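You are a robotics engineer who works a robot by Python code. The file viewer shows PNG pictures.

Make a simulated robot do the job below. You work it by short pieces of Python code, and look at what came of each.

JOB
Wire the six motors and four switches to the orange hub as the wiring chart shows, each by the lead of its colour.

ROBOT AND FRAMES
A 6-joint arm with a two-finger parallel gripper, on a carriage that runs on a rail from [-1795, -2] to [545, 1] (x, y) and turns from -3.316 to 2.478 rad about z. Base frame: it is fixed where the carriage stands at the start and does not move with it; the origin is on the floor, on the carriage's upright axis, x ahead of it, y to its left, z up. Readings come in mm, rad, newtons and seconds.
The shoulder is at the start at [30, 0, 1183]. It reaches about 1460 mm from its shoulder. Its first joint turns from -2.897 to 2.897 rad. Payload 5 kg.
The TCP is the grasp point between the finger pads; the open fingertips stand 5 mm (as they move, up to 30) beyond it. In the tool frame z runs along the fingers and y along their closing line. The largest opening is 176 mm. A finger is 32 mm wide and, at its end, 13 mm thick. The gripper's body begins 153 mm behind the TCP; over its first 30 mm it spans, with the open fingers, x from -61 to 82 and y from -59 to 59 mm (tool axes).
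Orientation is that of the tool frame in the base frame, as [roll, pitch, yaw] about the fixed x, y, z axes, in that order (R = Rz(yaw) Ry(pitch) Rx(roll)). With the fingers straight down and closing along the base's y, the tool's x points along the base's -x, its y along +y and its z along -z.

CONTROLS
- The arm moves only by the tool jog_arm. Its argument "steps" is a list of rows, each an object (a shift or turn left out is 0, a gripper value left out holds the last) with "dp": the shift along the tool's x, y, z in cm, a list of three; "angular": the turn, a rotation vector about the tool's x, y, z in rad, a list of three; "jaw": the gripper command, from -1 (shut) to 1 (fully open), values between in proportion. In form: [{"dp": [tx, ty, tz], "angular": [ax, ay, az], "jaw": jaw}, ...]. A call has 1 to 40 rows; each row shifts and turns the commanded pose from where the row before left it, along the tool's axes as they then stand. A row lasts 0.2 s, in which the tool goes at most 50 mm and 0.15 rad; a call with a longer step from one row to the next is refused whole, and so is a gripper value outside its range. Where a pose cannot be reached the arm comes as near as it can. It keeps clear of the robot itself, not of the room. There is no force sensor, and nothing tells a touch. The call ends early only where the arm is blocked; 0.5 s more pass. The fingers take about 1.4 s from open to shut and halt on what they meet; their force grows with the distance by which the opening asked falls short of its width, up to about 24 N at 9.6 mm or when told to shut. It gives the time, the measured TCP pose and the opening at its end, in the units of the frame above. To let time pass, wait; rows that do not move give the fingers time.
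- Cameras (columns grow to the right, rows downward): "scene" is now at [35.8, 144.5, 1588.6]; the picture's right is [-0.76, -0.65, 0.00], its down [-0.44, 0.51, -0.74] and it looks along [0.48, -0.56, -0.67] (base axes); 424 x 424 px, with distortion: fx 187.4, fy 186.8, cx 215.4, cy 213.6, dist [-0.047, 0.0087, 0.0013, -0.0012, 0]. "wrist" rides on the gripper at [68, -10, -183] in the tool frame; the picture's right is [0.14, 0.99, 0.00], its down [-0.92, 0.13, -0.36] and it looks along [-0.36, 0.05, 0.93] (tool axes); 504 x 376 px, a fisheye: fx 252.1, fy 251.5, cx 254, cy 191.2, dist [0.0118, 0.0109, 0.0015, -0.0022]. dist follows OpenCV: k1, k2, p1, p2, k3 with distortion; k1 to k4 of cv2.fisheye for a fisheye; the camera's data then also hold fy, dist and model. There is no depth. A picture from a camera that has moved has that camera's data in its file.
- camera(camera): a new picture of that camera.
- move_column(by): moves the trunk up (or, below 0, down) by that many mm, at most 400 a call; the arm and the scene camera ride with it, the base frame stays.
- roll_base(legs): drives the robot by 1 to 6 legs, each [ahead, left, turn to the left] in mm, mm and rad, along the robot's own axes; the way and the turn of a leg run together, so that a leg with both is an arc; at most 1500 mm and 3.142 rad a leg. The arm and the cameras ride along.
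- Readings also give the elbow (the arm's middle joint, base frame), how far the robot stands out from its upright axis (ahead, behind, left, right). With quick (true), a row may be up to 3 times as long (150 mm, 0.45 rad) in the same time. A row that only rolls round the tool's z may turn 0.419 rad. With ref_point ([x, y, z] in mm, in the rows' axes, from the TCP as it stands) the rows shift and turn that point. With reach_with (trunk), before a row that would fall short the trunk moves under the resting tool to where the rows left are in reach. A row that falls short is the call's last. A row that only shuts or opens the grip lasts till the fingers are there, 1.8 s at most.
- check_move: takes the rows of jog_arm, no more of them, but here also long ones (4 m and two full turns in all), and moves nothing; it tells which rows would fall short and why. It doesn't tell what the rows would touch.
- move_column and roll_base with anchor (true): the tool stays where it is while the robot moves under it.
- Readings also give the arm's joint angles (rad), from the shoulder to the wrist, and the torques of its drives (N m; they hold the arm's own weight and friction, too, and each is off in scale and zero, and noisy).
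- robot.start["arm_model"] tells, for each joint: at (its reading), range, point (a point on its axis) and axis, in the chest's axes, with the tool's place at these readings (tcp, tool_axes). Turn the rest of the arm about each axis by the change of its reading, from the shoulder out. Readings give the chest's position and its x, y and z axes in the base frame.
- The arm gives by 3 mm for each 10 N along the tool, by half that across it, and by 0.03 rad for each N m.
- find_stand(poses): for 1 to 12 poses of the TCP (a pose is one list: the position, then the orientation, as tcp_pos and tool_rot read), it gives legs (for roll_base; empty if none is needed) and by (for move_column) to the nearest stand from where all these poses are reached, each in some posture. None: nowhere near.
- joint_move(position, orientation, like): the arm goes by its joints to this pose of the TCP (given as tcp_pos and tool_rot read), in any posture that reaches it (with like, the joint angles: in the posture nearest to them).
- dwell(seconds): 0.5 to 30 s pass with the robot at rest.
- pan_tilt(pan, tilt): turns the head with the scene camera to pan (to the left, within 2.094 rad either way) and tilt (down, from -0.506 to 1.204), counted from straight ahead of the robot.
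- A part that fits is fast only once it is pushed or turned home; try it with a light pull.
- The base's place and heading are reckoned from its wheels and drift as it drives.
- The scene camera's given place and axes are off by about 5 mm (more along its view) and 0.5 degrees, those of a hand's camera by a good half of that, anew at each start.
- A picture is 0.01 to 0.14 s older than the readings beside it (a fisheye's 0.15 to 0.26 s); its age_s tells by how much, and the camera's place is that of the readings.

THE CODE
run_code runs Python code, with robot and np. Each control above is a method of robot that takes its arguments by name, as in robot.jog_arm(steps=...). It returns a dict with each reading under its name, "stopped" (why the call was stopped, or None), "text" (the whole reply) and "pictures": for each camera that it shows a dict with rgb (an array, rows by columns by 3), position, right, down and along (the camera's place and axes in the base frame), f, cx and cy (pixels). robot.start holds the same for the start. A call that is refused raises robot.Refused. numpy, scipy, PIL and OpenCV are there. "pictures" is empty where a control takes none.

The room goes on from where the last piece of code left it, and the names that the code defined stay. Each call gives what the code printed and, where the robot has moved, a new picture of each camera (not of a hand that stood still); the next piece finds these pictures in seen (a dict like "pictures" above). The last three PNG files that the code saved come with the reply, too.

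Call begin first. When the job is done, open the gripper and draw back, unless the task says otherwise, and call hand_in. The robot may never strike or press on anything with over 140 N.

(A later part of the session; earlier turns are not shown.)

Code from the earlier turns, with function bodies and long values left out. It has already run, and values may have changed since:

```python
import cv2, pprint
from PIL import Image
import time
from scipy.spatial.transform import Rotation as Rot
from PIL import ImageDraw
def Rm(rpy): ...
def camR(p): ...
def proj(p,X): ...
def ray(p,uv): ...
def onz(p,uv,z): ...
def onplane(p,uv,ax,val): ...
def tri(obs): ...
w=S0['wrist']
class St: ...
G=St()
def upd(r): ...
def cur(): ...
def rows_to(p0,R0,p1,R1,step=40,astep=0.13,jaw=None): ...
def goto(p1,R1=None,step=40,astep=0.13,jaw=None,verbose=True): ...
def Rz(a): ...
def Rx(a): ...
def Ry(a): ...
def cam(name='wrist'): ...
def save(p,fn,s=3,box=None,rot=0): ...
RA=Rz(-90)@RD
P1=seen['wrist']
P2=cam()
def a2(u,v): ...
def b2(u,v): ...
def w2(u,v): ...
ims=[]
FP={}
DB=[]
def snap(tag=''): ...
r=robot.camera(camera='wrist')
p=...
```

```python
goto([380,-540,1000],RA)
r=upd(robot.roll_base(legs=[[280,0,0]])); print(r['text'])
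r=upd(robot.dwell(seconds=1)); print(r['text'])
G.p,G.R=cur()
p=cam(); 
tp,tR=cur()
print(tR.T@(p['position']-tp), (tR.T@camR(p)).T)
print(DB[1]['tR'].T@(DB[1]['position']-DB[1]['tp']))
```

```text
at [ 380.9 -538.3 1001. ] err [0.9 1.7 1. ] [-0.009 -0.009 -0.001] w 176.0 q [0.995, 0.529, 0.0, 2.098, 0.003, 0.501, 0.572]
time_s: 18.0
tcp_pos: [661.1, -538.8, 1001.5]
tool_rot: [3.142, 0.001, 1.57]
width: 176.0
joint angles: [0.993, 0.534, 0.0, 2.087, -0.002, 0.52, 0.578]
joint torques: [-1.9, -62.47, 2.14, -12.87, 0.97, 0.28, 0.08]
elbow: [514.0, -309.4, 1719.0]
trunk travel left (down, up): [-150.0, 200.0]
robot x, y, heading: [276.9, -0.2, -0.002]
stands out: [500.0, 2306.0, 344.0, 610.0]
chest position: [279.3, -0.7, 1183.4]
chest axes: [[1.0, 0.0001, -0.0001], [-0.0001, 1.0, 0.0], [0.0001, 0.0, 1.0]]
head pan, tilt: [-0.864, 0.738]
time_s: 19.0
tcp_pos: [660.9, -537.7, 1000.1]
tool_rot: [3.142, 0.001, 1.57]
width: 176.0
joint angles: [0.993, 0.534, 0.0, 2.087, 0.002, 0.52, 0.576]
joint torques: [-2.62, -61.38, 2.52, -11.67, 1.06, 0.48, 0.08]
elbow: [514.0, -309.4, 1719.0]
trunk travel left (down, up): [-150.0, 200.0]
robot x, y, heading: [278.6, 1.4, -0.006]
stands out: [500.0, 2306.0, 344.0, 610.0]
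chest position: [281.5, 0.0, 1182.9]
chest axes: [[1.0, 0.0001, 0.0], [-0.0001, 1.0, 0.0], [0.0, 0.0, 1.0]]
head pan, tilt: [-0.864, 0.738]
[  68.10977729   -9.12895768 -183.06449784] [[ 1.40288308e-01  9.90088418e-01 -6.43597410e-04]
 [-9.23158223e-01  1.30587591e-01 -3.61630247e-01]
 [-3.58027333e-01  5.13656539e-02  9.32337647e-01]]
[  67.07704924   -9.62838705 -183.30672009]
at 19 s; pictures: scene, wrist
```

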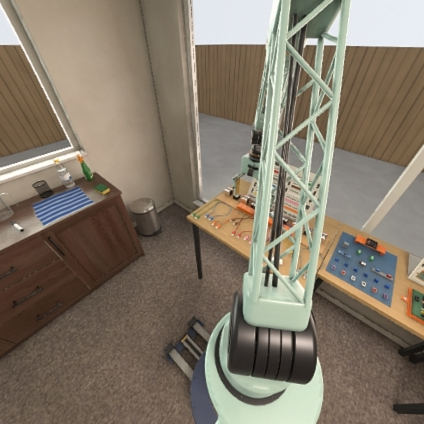

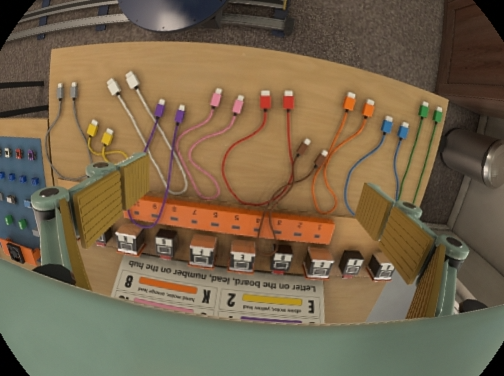

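```python
DB0=DB; DB=[]
G.R=RA.copy()
def snap(tag='',dw=0.5):
    if dw: upd(robot.dwell(seconds=dw))
    p=cam()
    p['tp'],p['tR']=cur(); p['tag']=tag; p['w']=G.last['width']; p['cp']=G.p.copy(); p['cR']=G.R.copy(); p['q']=G.last['joint angles']
    DB.append(p); return p
poses=[([660,-540,1000],RA),([900,-600,920],RA),([750,-600,920],RA),([600,-600,920],RA),([450,-600,920],RA),([320,-600,920],RA),
([350,-700,910],Rx(-20)@RA),([500,-700,910],Rx(-20)@RA),([650,-700,910],Rx(-20)@RA),([800,-700,910],Rx(-20)@RA),([930,-700,910],Rx(-20)@RA),
([900,-680,920],Rx(-45)@RA),([750,-680,920],Rx(-45)@RA),([600,-680,920],Rx(-45)@RA),([450,-680,920],Rx(-45)@RA),([330,-680,920],Rx(-45)@RA)]
for P,R in poses:
    goto(P,R,verbose=False); p=snap()
    print(np.round(p['tp']-G.p,1),np.round(Rot.from_matrix(p['tR']@G.R.T).as_rotvec(),3),p['q'],np.round(G.R.T@(p['position']-G.p),1))
save(DB[7],'a.png',3,None,180);save(DB[9],'b.png',3,None,180);save(DB[13],'c.png',3,None,180)
```

```text
[1.3 0.1 0.7] [-0.001  0.    -0.001] [0.997, 0.534, 0.0, 2.086, 0.002, 0.522, 0.572] [  70.1   -8.7 -183.8]
[ 0.9 -1.   0.1] [-0.001 -0.002 -0.001] [0.796, 0.827, 0.0, 1.628, 0.0, 0.686, 0.775] [  67.7   -9.6 -185.5]
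[-0.8 -0.8  2.1] [ 0.002 -0.001 -0.001] [0.941, 0.73, 0.0, 1.881, 0.002, 0.531, 0.628] [  69.4  -10.4 -183.7]
[ 0.  -0.8  0.9] [0.002 0.001 0.   ] [1.122, 0.665, 0.0, 2.061, 0.002, 0.414, 0.445] [  67.8   -9.7 -184.4]
[ 0.6 -2.7  1.2] [ 0.001 -0.004 -0.001] [1.344, 0.627, 0.0, 2.173, 0.002, 0.342, 0.223] [  67.3   -9.1 -184.4]
[-1.1 -1.5  2.3] [ 0.    -0.003  0.002] [1.557, 0.616, 0.0, 2.208, 0.003, 0.318, 0.009] [  67.    -9.6 -184.5]
[-8.1 26.1  5.2] [ 0.102 -0.005  0.002] [1.522, 0.635, 0.0, 2.231, -0.253, 0.028, 0.3] [  72.2  -19.4 -202.7]
[-11.3  26.1   6.1] [ 0.102 -0.005  0.002] [1.281, 0.651, 0.0, 2.176, -0.716, 0.099, 0.995] [  72.6  -20.2 -204.8]
[-9.  27.9  5.7] [ 0.101 -0.005  0.002] [1.063, 0.695, 0.0, 2.044, -0.564, 0.218, 1.047] [  73.5  -17.9 -204.5]
[-10.   28.3   6.4] [ 0.101 -0.004  0.001] [0.89, 0.763, 0.0, 1.845, -0.431, 0.368, 1.07] [  74.2  -20.1 -204.9]
[-9.4 29.   7.3] [ 0.102 -0.005  0.002] [0.771, 0.85, 0.0, 1.614, -0.349, 0.527, 1.089] [  72.9  -19.1 -205.1]
[-8.5 26.3 10.2] [ 0.103 -0.002  0.002] [0.653, 0.806, 0.0, 1.922, -1.648, 0.525, 2.452] [  62.   -18.7 -214.5]
[-8.7 24.9  9. ] [ 0.106 -0.002  0.004] [0.803, 0.735, 0.0, 2.18, -2.119, 0.538, 2.831] [  61.2  -19.  -214.1]
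[19.  25.2 10.8] [0.109 0.011 0.001] [0.962, 0.695, 0.0, 2.34, -2.429, 0.592, 3.014] [  58.1   10.5 -213.7]
[125.1  23.9  12.6] [ 0.119  0.032 -0.006] [1.026, 0.681, 0.0, 2.381, -2.489, 0.604, 3.011] [  53.9  118.3 -216.2]
[185.6  22.8  15.4] [ 0.131  0.054 -0.011] [1.121, 0.663, 0.0, 2.426, -2.574, 0.613, 3.007] [  47.8  181.7 -218.4]
at 48 s; pictures: scene, wrist, a.png, b.png, c.png
```

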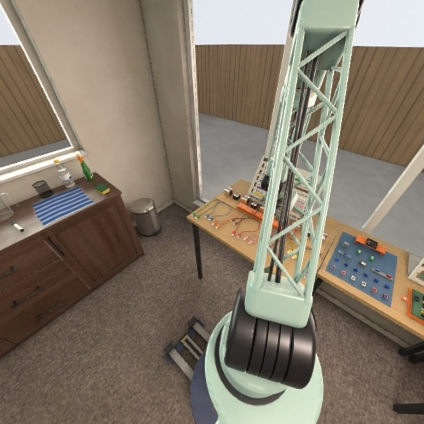

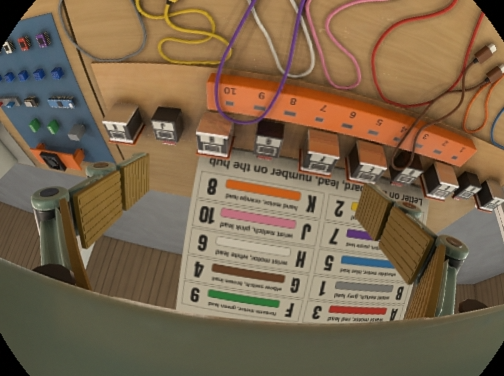

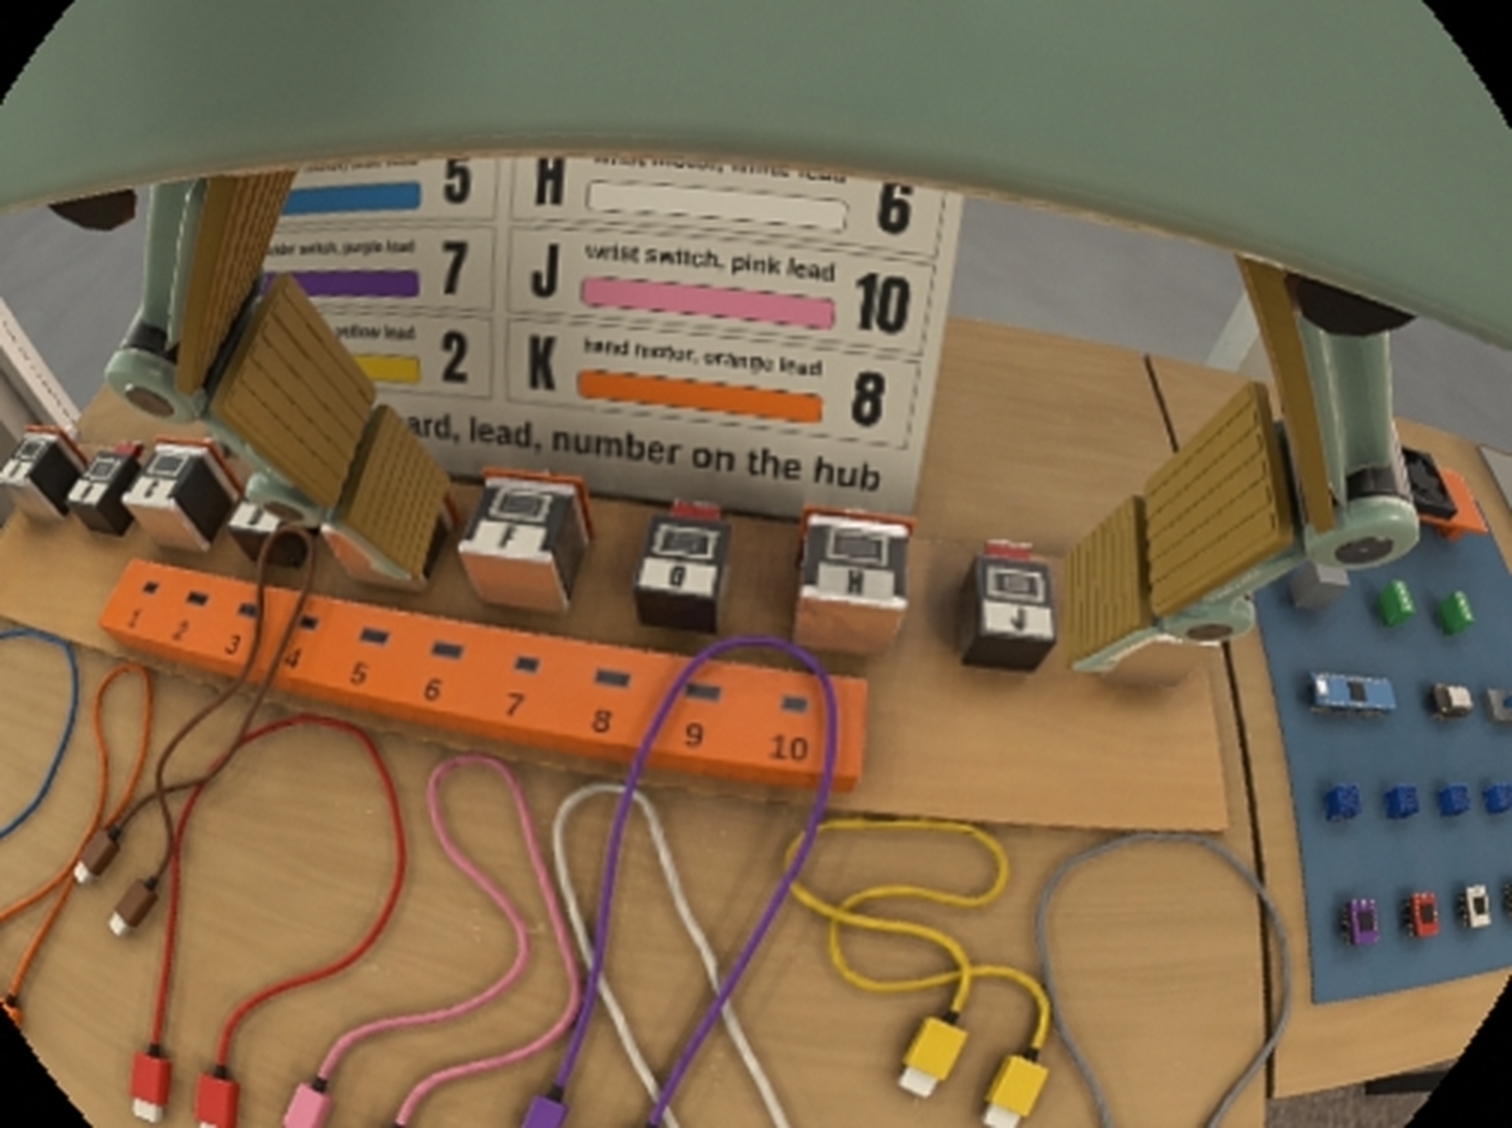

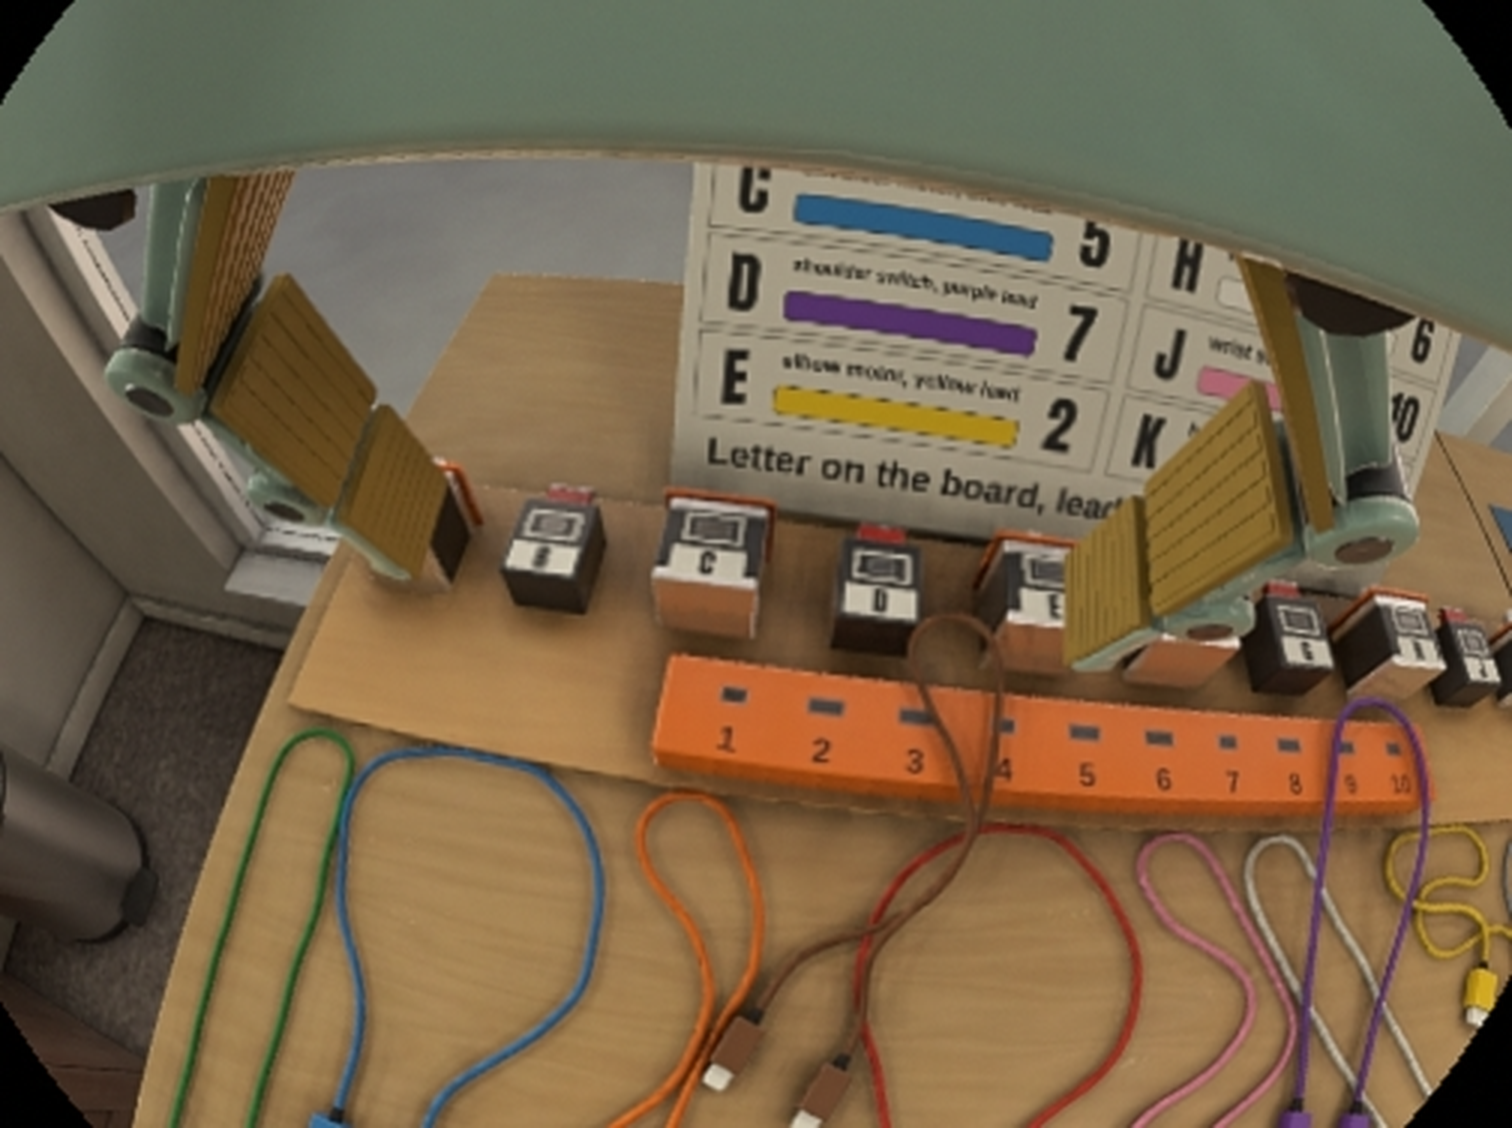

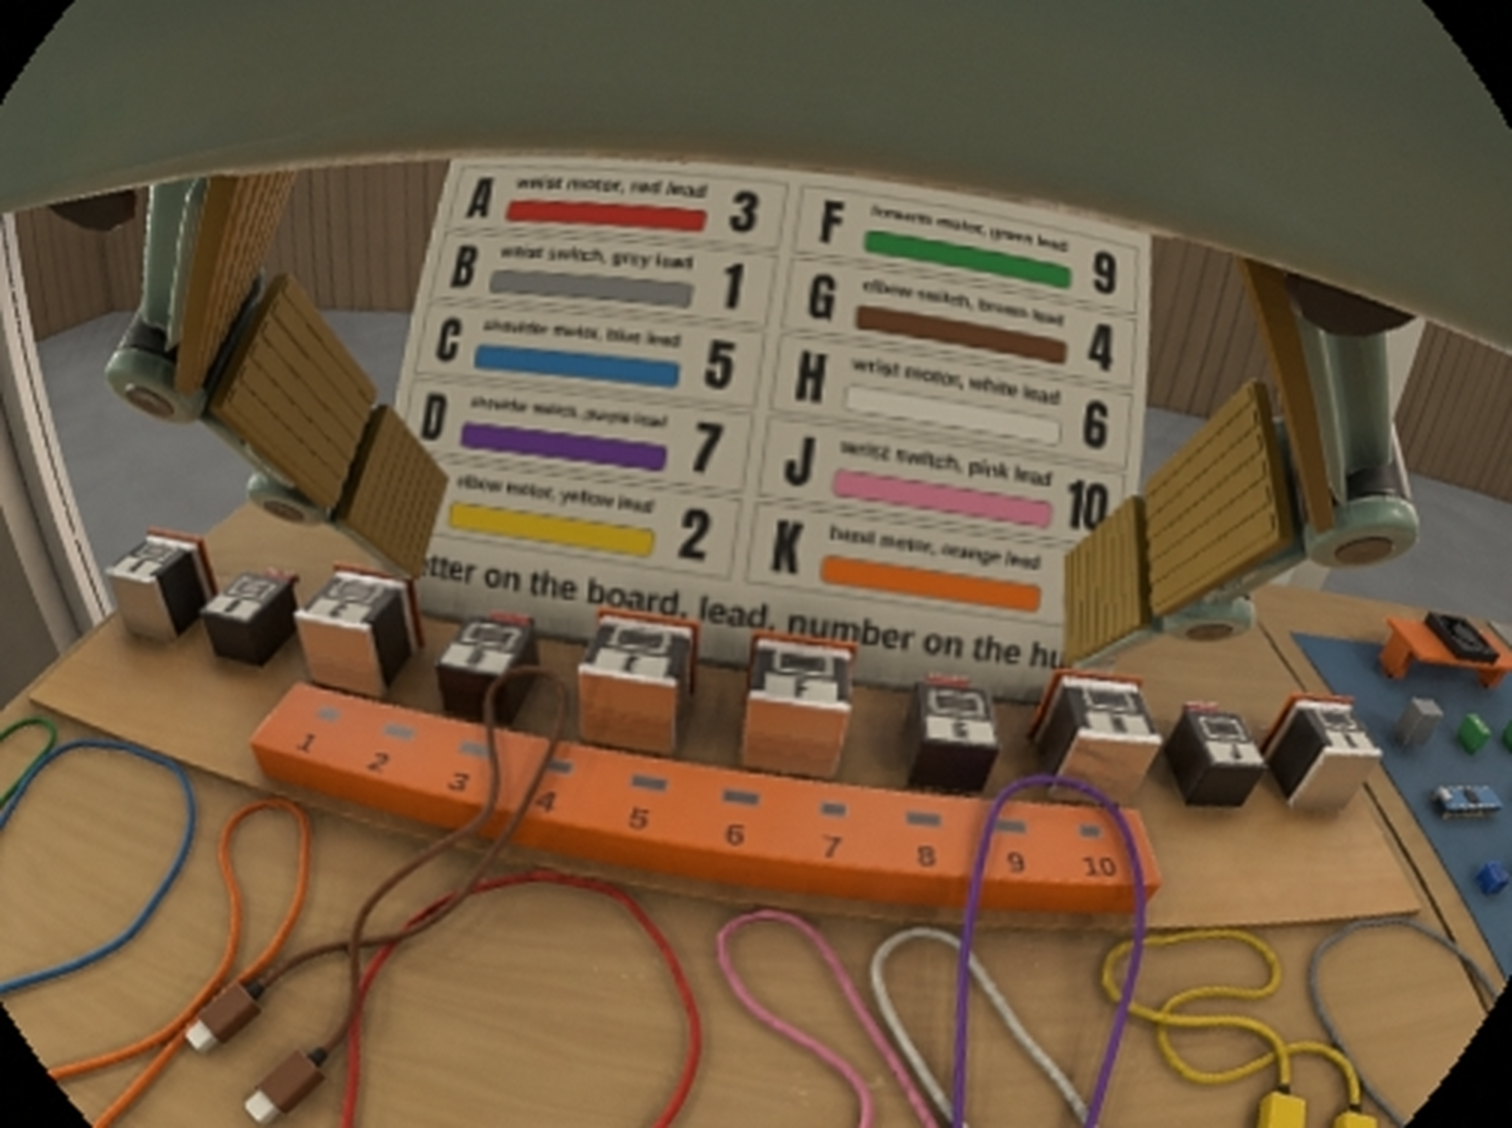

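```python
AM=robot.start['arm_model']
def fk(q,chest=None):
    if chest is None: chest=G.chest
    T=np.eye(4)
    for i in range(7):
        a=np.array(AM['axis'][i],float)
        if np.linalg.norm(a)<.5: continue
        a/=np.linalg.norm(a); pt=np.array(AM['point'][i])
        R=Rot.from_rotvec(a*(q[i]-AM['at'][i])).as_matrix()
        M=np.eye(4);M[:3,:3]=R;M[:3,3]=pt-R@pt
        T=T@M
    return T[:3,:3]@np.array(AM['tcp'])+T[:3,3]+chest, T[:3,:3]@np.array(AM['tool_axes']).T
G.chest=np.array([280.,0,1183])
from scipy.optimize import least_squares
IDX=[0,1,3,4,5,6]
def ik(P,R,q0,chest=None):
    def f(x):
        q=np.zeros(7);q[IDX]=x
        p,r=fk(q,chest)
        return np.r_[(p-P)/300,Rot.from_matrix(r@R.T).as_rotvec()]
    s=least_squares(f,np.array(q0)[IDX]);q=np.zeros(7);q[IDX]=s.x
    return q,np.abs(s.fun).max()
for p in DB:
    P,R=fk(p['q']); print(np.round(P-p['tp'],1),np.round(Rot.from_matrix(R@p['tR'].T).as_rotvec(),3), np.round(p['tR'].T@(p['position']-p['tp']),1))
G.p,G.R=cur()
r=robot.check_move(steps=rows_to(G.p,G.R,G.p+[-150,0,0],G.R)); print(r)
```

```text
[-2.2  0.3  0.1] [ 0.002 -0.001  0.001] [  69.8  -10.1 -183.2]
[-2.1 -0.5  1.3] [0.001 0.001 0.001] [  68.5  -10.3 -185.5]
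[-1.   0.2 -1. ] [-0.001  0.     0.001] [  70.6   -9.5 -181.5]
[ 0.  -0.8  0.3] [-0.003 -0.002  0.002] [  69.    -9.8 -183.4]
[-1.5  1.1  0.3] [-0.     0.003  0.003] [  70.2   -9.1 -183.2]
[-0.3 -0.  -1. ] [ 0.001  0.002 -0.   ] [  68.5   -7.9 -182.2]
[-1.3 -0.2  0.9] [-0.001  0.001 -0.   ] [  68.5  -10.3 -183. ]
[-0.3  0.   0.1] [-0.001  0.    -0.   ] [  69.3   -7.8 -184.1]
[-1.1  0.  -0.8] [0.002 0.003 0.   ] [  68.1   -7.9 -183.7]
[-0.4  0.  -0. ] [0.001 0.    0.001] [  68.6   -9.3 -183.3]
[-1.1 -1.1 -0.6] [ 0.     0.001 -0.001] [  67.    -8.7 -182.5]
[-1.4  0.3 -1.3] [ 0.001  0.002 -0.001] [  69.8   -9.7 -182.4]
[-1.7  0.3 -1.2] [-0.002  0.003 -0.003] [  69.9   -9.4 -183.8]
[-0.  -1.  -0.4] [ 0.    -0.    -0.003] [  68.3   -9.3 -181.8]
[-1.7 -0.3  0.2] [-0.002 -0.     0.001] [  68.3  -10.9 -183.4]
[-2.5 -0.6  1. ] [-0.002 -0.    -0.003] [  67.5  -10.9 -183.8]
{'stopped': None, 'text': 'would fall short: row 4 (row 4: joint 6 at its end (1 is at the shoulder); short by 39.0 mm and 0.035 rad; another posture of the arm reaches the last pose; with reach_with the robot looks for a place from which the rows are in reach)', 'would fall short': 'row 4 (row 4: joint 6 at its end (1 is at the shoulder); short by 39.0 mm and 0.035 rad; another posture of the arm reaches the last pose; with reach_with the robot looks for a place from which the rows are in reach)', 'pictures': {}}
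at 48 s; pictures: scene, wrist
```

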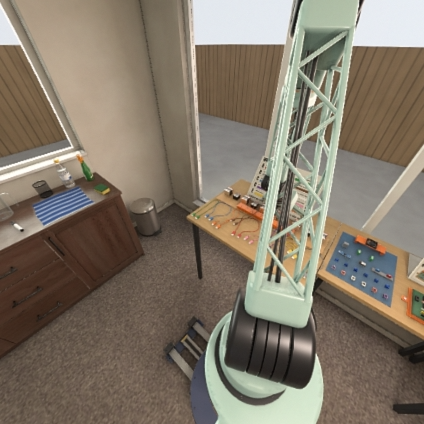

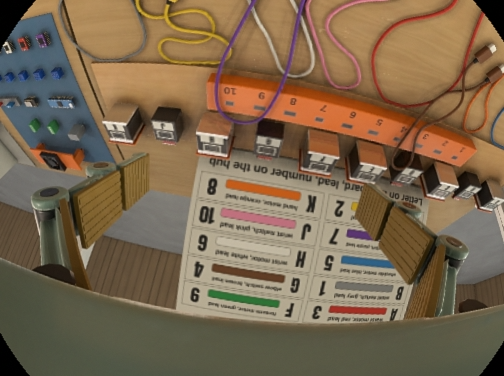

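```python
import itertools
from scipy.sparse import lil_matrix
# mask of robot parts (open jaw): pixels that stay the same
st=np.array([p['rgb'].astype(np.float32) for p in DB])
MASK=np.ones((376,504),np.uint8)*255
cv2.fillPoly(MASK,[np.array([(0,250),(30,255),(28,190),(80,165),(100,158),(150,148),(155,200),(95,255),(100,290),(200,312),(300,318),(402,316),(410,288),(350,220),(362,178),(420,198),(472,238),(466,300),(504,298),(504,376),(0,376)])],0)
yy,xx=np.mgrid[:376,:504]; MASK[np.hypot(xx-254,yy-191)>262]=0
sift=cv2.SIFT_create(contrastThreshold=0.02)
def feats(p):
    g=cv2.resize(cv2.cvtColor(p['rgb'],cv2.COLOR_RGB2GRAY),None,fx=2,fy=2,interpolation=cv2.INTER_CUBIC)
    k,d=sift.detectAndCompute(g,cv2.resize(MASK,None,fx=2,fy=2,interpolation=cv2.INTER_NEAREST))
    uv=(np.array([a.pt for a in k])-0.25+0.5)/2-0.5; sz=np.array([a.size for a in k])/2
    m=sz<8
    return uv[m],d[m]
F=[feats(p) for p in DB]
RY=[ray(p,f[0]) for p,f in zip(DB,F)]
par={}
def find(a):
    while par.setdefault(a,a)!=a: a=par[a]
    return a
for i,j in itertools.combinations(range(len(DB)),2):
    b=DB[j]['position']-DB[i]['position']
    if np.linalg.norm(b)>330: continue
    n=np.cross(b,RY[i]);n/=np.linalg.norm(n,axis=1)[:,None]
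    E=np.abs(n@RY[j].T)
    D=np.sqrt(np.maximum(0,(F[i][1]**2).sum(1)[:,None]+(F[j][1]**2).sum(1)[None]-2*F[i][1]@F[j][1].T))
    D[E>0.02]=1e4
    o=np.argsort(D,1)[:,:2]; back=D.argmin(0)
    for a in range(len(D)):
        c=o[a,0]
        if D[a,c]<220 and D[a,c]<0.7*D[a,o[a,1]] and back[c]==a:
            X,e=tri([(DB[i],F[i][0][a]),(DB[j],F[j][0][c])])
            if 750<X[2]<1150 and -1000<X[1]<-380 and -200<X[0]<1100: par[find((i,a))]=find((j,c))
tr={}
for a in list(par): tr.setdefault(find(a),[]).append(a)
TR=[]
for t in tr.values():
    d={}
    for i,a in t: d.setdefault(i,[]).append(F[i][0][a])
    if any(np.ptp(np.array(v),axis=0).max()>0.5 for v in d.values()): continue
    if len(d)<3: continue
    X,e=tri([(DB[i],v[0]) for i,v in d.items()])
    if np.abs(e).max()<4: TR.append((X,[(i,v[0]) for i,v in d.items()]))
print(len(TR),sum(len(t[1]) for t in TR))
def ba(TR,PICS,sig=0.25,nfev=40):
    n=len(PICS);m=len(TR)
    ci=np.array([i for t in TR for i,_ in t[1]]);pi=np.array([k for k,t in enumerate(TR) for _ in t[1]]);uv=np.array([u for t in TR for _,u in t[1]])
    p0=PICS[0];d=p0['dist']
    C0=np.array([p['position'] for p in PICS]);R0=np.array([camR(p) for p in PICS])
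    def f(x):
        he=x[:6];dc=x[6:6+6*n].reshape(n,6);X=x[6+6*n:].reshape(m,3)
        Rc=R0@Rot.from_rotvec((he[3:]+dc[:,3:])/1000).as_matrix(); C=C0+np.einsum('nij,nj->ni',R0,he[:3]+dc[:,:3])
        c=np.einsum('ni,nij->nj',X[pi]-C[ci],Rc[ci])
        r=np.hypot(c[:,0],c[:,1]);th=np.arctan2(r,c[:,2]);td=th*(1+d[0]*th**2+d[1]*th**4+d[2]*th**6+d[3]*th**8)
        e=(np.c_[p0['f']*td*c[:,0]/r+p0['cx'],p0['fy']*td*c[:,1]/r+p0['cy']]-uv)/sig
        en=np.linalg.norm(e,axis=1)+1e-9; e=e*(np.sqrt(np.log1p(en**2/2)*2)/en)[:,None]
        f.en=en*sig;f.C=C;f.R=Rc
        return np.r_[e.ravel(),(dc/[.6,.6,.6,1.3,1.3,1.3]).ravel(),he/[3,3,3,6,6,6]]
    A=lil_matrix((2*len(uv)+6*n+6,6+6*n+3*m),dtype=int)
    for k in range(len(uv)):
        A[2*k:2*k+2,:6]=1;A[2*k:2*k+2,6+6*ci[k]:12+6*ci[k]]=1;A[2*k:2*k+2,6+6*n+3*pi[k]:9+6*n+3*pi[k]]=1
    for k in range(6*n):A[2*len(uv)+k,6+k]=1
    for k in range(6):A[2*len(uv)+6*n+k,k]=1
    x0=np.r_[np.zeros(6+6*n),np.array([t[0] for t in TR]).ravel()]
    s=least_squares(f,x0,jac_sparsity=A,max_nfev=nfev,x_scale='jac',tr_options=dict(atol=1e-10,btol=1e-10));f(s.x)
    return s.x[:6],s.x[6:6+6*n].reshape(n,6),s.x[6+6*n:].reshape(m,3),f.en,f.C,f.R
t0=time.time()
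he,dc,XX,en,CC,RR=ba(TR,DB); print(time.time()-t0)
print(he.round(2));print(dc.round(1));print(np.percentile(en,[50,80,95]))
im=Image.new('RGB',(1400,900),'white');dr=ImageDraw.Draw(im)
for X in XX:
    u=(X[1]+1000)*2;v=900-(X[2]-740)*2; dr.ellipse([u-1,v-1,u+1,v+1],fill='red' if X[0]>620 else 'blue')
for z in range(760,1150,20): dr.text((0,900-(z-740)*2-5),str(z),fill='black')
for y in range(-1000,-380,50): dr.text(((y+1000)*2,885),str(y),fill='black')
im.save('a.png')
```

```text
1667 7287
19.756704807281494
[ 0.86  2.2  -0.27 -1.53 -0.98 -0.23]
[[-0.6  0.4  0.7  0.1 -1.3 -0.3]
 [ 0.  -0.9  0.4  1.8 -1.1  0.6]
 [ 0.1  0.8 -0.3 -1.2  0.9  1.2]
 [ 0.2 -0.3  0.3 -0.5  2.1  0.6]
 [-0.9  0.1 -0.1  0.6  1.6 -0.6]
 [-0.3  0.4 -0.4  0.1 -0.5  1.2]
 [ 0.6  0.1 -0.9  0.   0.2 -0.5]
 [-0.6 -0.5  0.7 -0.2  0.5 -0.8]
 [-0.8  0.   0.2  0.9 -1.5 -1.4]
 [ 0.1  0.  -0.3 -0.7 -0.7 -0.4]
 [-0.1 -0.6 -1.2 -0.4 -1.6  0.2]
 [ 0.4  0.7  0.1 -0.2 -0.8  0.2]
 [ 0.2  0.4  0.9 -1.3 -0.7  0. ]
 [ 0.9  0.5 -0.5  1.1  0.3 -1.2]
 [ 0.2 -0.4  0.1 -0.9  0.5 -0.1]
 [ 0.6 -0.6 -0.   0.7  2.1  1.1]]
[0.16442394 0.43595663 1.62804678]
at 48 s; pictures: a.png
```

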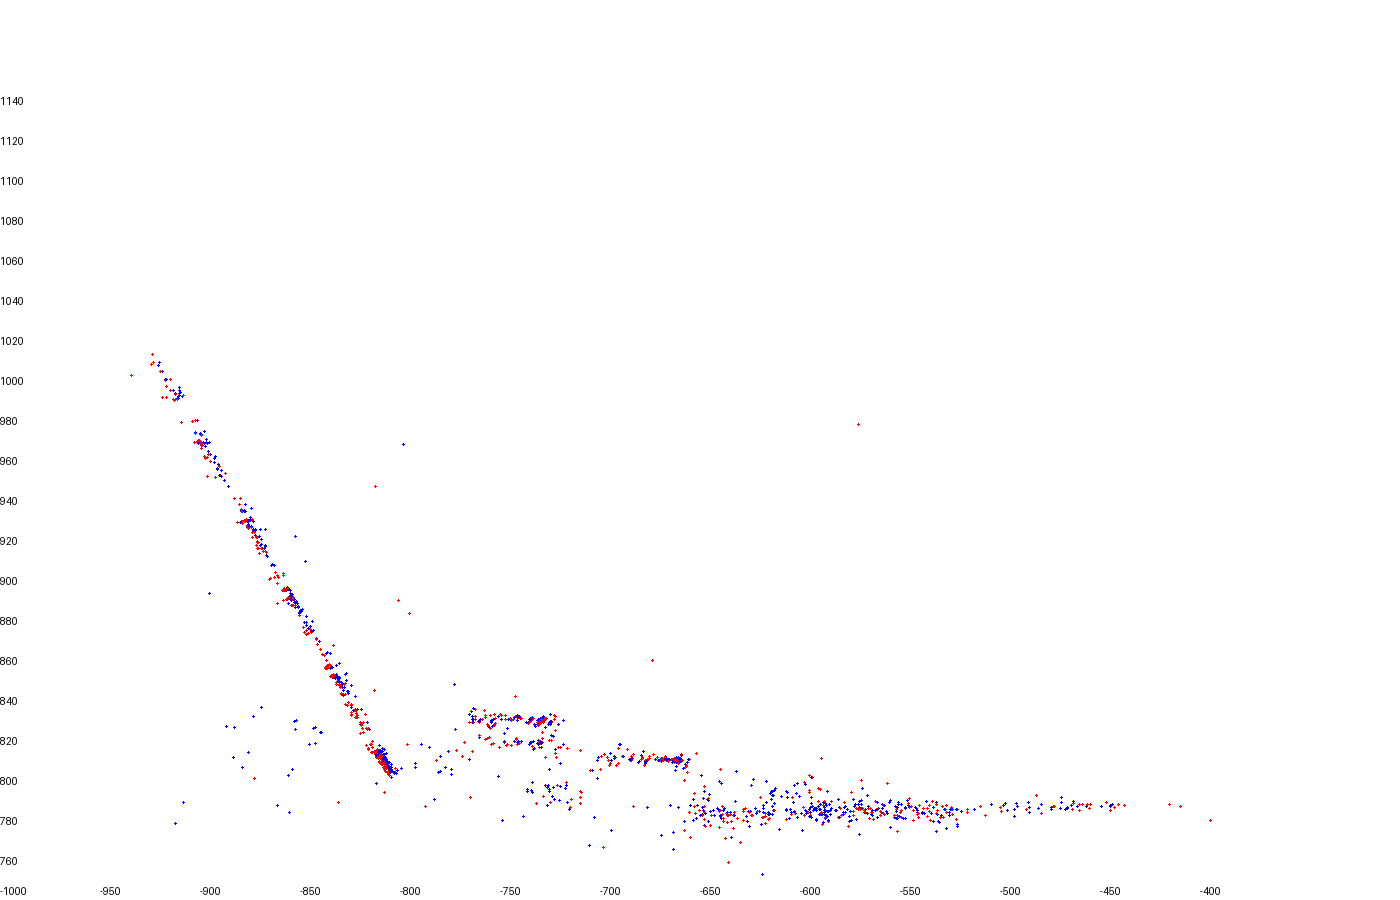

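```python
KNOWN=('time_s','tcp_pos','tool_rot','width','joint','elbow','trunk travel','robot x','stands out','chest','head pan')
class Short(Exception): pass
def upd(r):
    G.last=r
    ex=[l for l in r['text'].split('\n') if not l.startswith(KNOWN)]
    if r.get('stopped') or ex: print('NOTE',r.get('stopped'),ex)
    r['bad']=bool(r.get('stopped') or any('short' in l for l in ex))
    return r
def run_rows(rows,check=True):
    for i in range(0,len(rows),40):
        if check:
            c=robot.check_move(steps=rows[i:i+40])
            if 'row' in str(c.get('would fall short')) and not str(c.get('would fall short')).startswith('no'): raise Short(c['text'])
        r=upd(robot.jog_arm(steps=rows[i:i+40]))
        if r['bad']:
            G.p,G.R=cur(); raise Short(r['text'])
    return r
def goto(p1,R1=None,step=35,astep=0.11,jaw=None,verbose=False,check=True):
    if R1 is None: R1=G.R
    rows=rows_to(G.p,G.R,p1,R1,step,astep,jaw)
    r=run_rows(rows,check)
    G.p=np.asarray(p1,float).copy();G.R=R1.copy()
    if jaw is not None: G.jaw=jaw
    p,R=cur()
    if verbose or np.abs(p-G.p).max()>6: print('at',p,'err',np.round(p-G.p,1),np.round(Rot.from_matrix(R@G.R.T).as_rotvec(),3),'w',r['width'],'q',r['joint angles'])
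    return r
print(robot.check_move(steps=rows_to(G.p,G.R,G.p+[100,0,0],G.R)))
goto([800,-640,940],G.R,verbose=True)
poses=[([800,-600,930],RA),([800,-700,900],Rz(-50)@RA),([750,-720,900],Rz(60)@RA),([650,-720,900],Rz(90)@RA),([500,-720,900],Rz(90)@RA),([400,-680,900],Rz(140)@RA),
([450,-700,900],Rz(-60)@RA),([600,-700,900],Rz(-90)@RA),([600,-500,900],RA),([600,-480,860],Rx(40)@RA),([420,-480,860],Rx(40)@RA),([850,-480,860],Rx(40)@RA)]
for P,R in poses:
    goto(P,R); p=snap()
    print(np.round(p['tp']-G.p,1),np.round(Rot.from_matrix(p['tR']@G.R.T).as_rotvec(),3),p['q'])
save(DB[-1],'a.png',3,None,180);save(DB[-3],'b.png',3,None,180);save(DB[19],'c.png',3,None,180)
```

```text
{'stopped': None, 'text': 'every row is in reach', 'every row is in reach': '', 'pictures': {}}
at [ 798.9 -640.3  941.9] err [-1.1 -0.3  1.9] [-0.002  0.003 -0.003] w 176.0 q [0.714, 0.737, 0.0, 2.066, -1.724, 0.525, 2.484]
[ 0.  -2.3  2.3] [ 0.002 -0.001  0.   ] [0.89, 0.747, 0.0, 1.799, 0.002, 0.597, 0.681]
[-0.5 -0.2  0.8] [ 0.    -0.006 -0.001] [0.963, 0.862, 0.0, 1.599, 0.005, 0.677, 1.478]
[-0.9 -0.2  0.1] [ 0.    -0.005 -0.001] [1.026, 0.852, 0.0, 1.628, 0.003, 0.658, -0.503]
[-0.9 -1.6  0.4] [ 0.001 -0.    -0.002] [1.131, 0.805, 0.0, 1.752, -0.002, 0.585, -1.129]
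[ 0.5 -1.7  1. ] [ 0.001 -0.    -0.002] [1.314, 0.757, 0.0, 1.88, -0.002, 0.503, -1.312]
[-1.4 -1.   1. ] [-0.003 -0.004 -0.003] [1.443, 0.709, 0.0, 2.021, 0.007, 0.412, -2.321]
Traceback (most recent call last):
  File "code11", line 33, in <module>
    goto(P,R); p=snap()
    ~~~~^^^^^
  File "code11", line 22, in goto
    r=run_rows(rows,check)
  File "code11", line 14, in run_rows
    if 'row' in str(c.get('would fall short')) and not str(c.get('would fall short')).startswith('no'): raise Short(c['text'])
                                                                                                        ^^^^^^^^^^^^^^^^^^^^^^
Short: would fall short: row 8, 10, 12, 14, 16, 18, 20, 22, 24, 26 (row 8: joint 6 at its end (1 is at the shoulder); short by 1.0 mm and 0.07 rad; another posture of the arm reaches the last pose; with reach_with the robot looks for a place from which the rows are in reach)
at 67 s; pictures: scene, wrist
```

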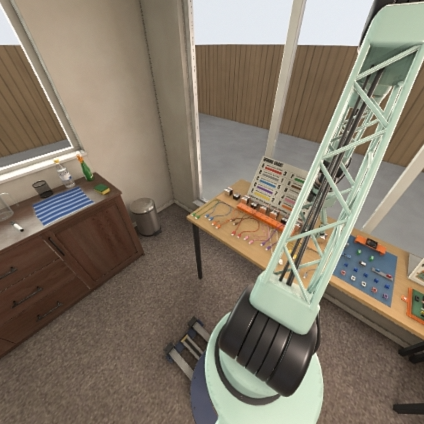

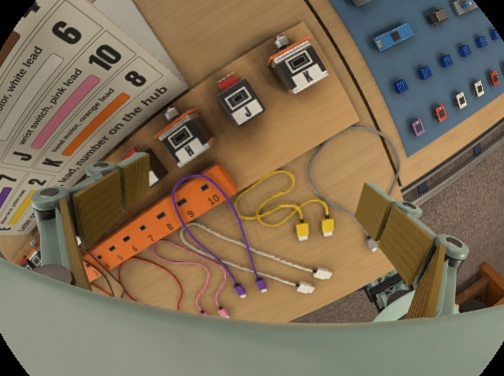

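```python
goto([420,-650,910],RA)
poses=[([450,-680,900],Rz(-60)@RA),([600,-680,900],Rz(-90)@RA),([600,-500,900],RA),([600,-480,860],Rx(40)@RA),([420,-480,860],Rx(40)@RA),([850,-480,860],Rx(40)@RA)]
for P,R in poses:
    goto(P,R); p=snap()
    print(np.round(p['tp']-G.p,1),np.round(Rot.from_matrix(p['tR']@G.R.T).as_rotvec(),3),p['q'])
save(DB[-1],'a.png',3,None,180);save(DB[-3],'b.png',3,None,180);save(DB[19],'c.png',3,None,180)
```

```text
[-0.2  1.   0.5] [-0.003  0.002 -0.003] [1.37, 0.716, 0.0, 2.005, 0.0, 0.417, 1.25]
[ 0.4 -1.1 -0.5] [-0.    -0.002 -0.   ] [1.169, 0.754, 0.0, 1.895, 0.002, 0.492, 1.972]
[ 1.3 -0.7 -0.9] [ 0.001 -0.003 -0.004] [1.049, 0.637, 0.0, 2.265, 0.012, 0.237, 0.515]
[ 1.  -1.1  0.1] [-0.    -0.003 -0.005] [1.18, 0.922, 0.0, 1.861, 0.297, 1.037, 0.155]
[-0.5 -0.9  0.1] [-0.001 -0.    -0.004] [1.415, 0.892, 0.0, 1.979, 0.124, 0.965, 0.051]
[ 1.4 -1.5 -0.1] [-0.003 -0.001 -0.005] [0.911, 1.028, 0.0, 1.518, 0.436, 1.213, 0.377]
at 89 s; pictures: scene, wrist, a.png, b.png, c.png
```

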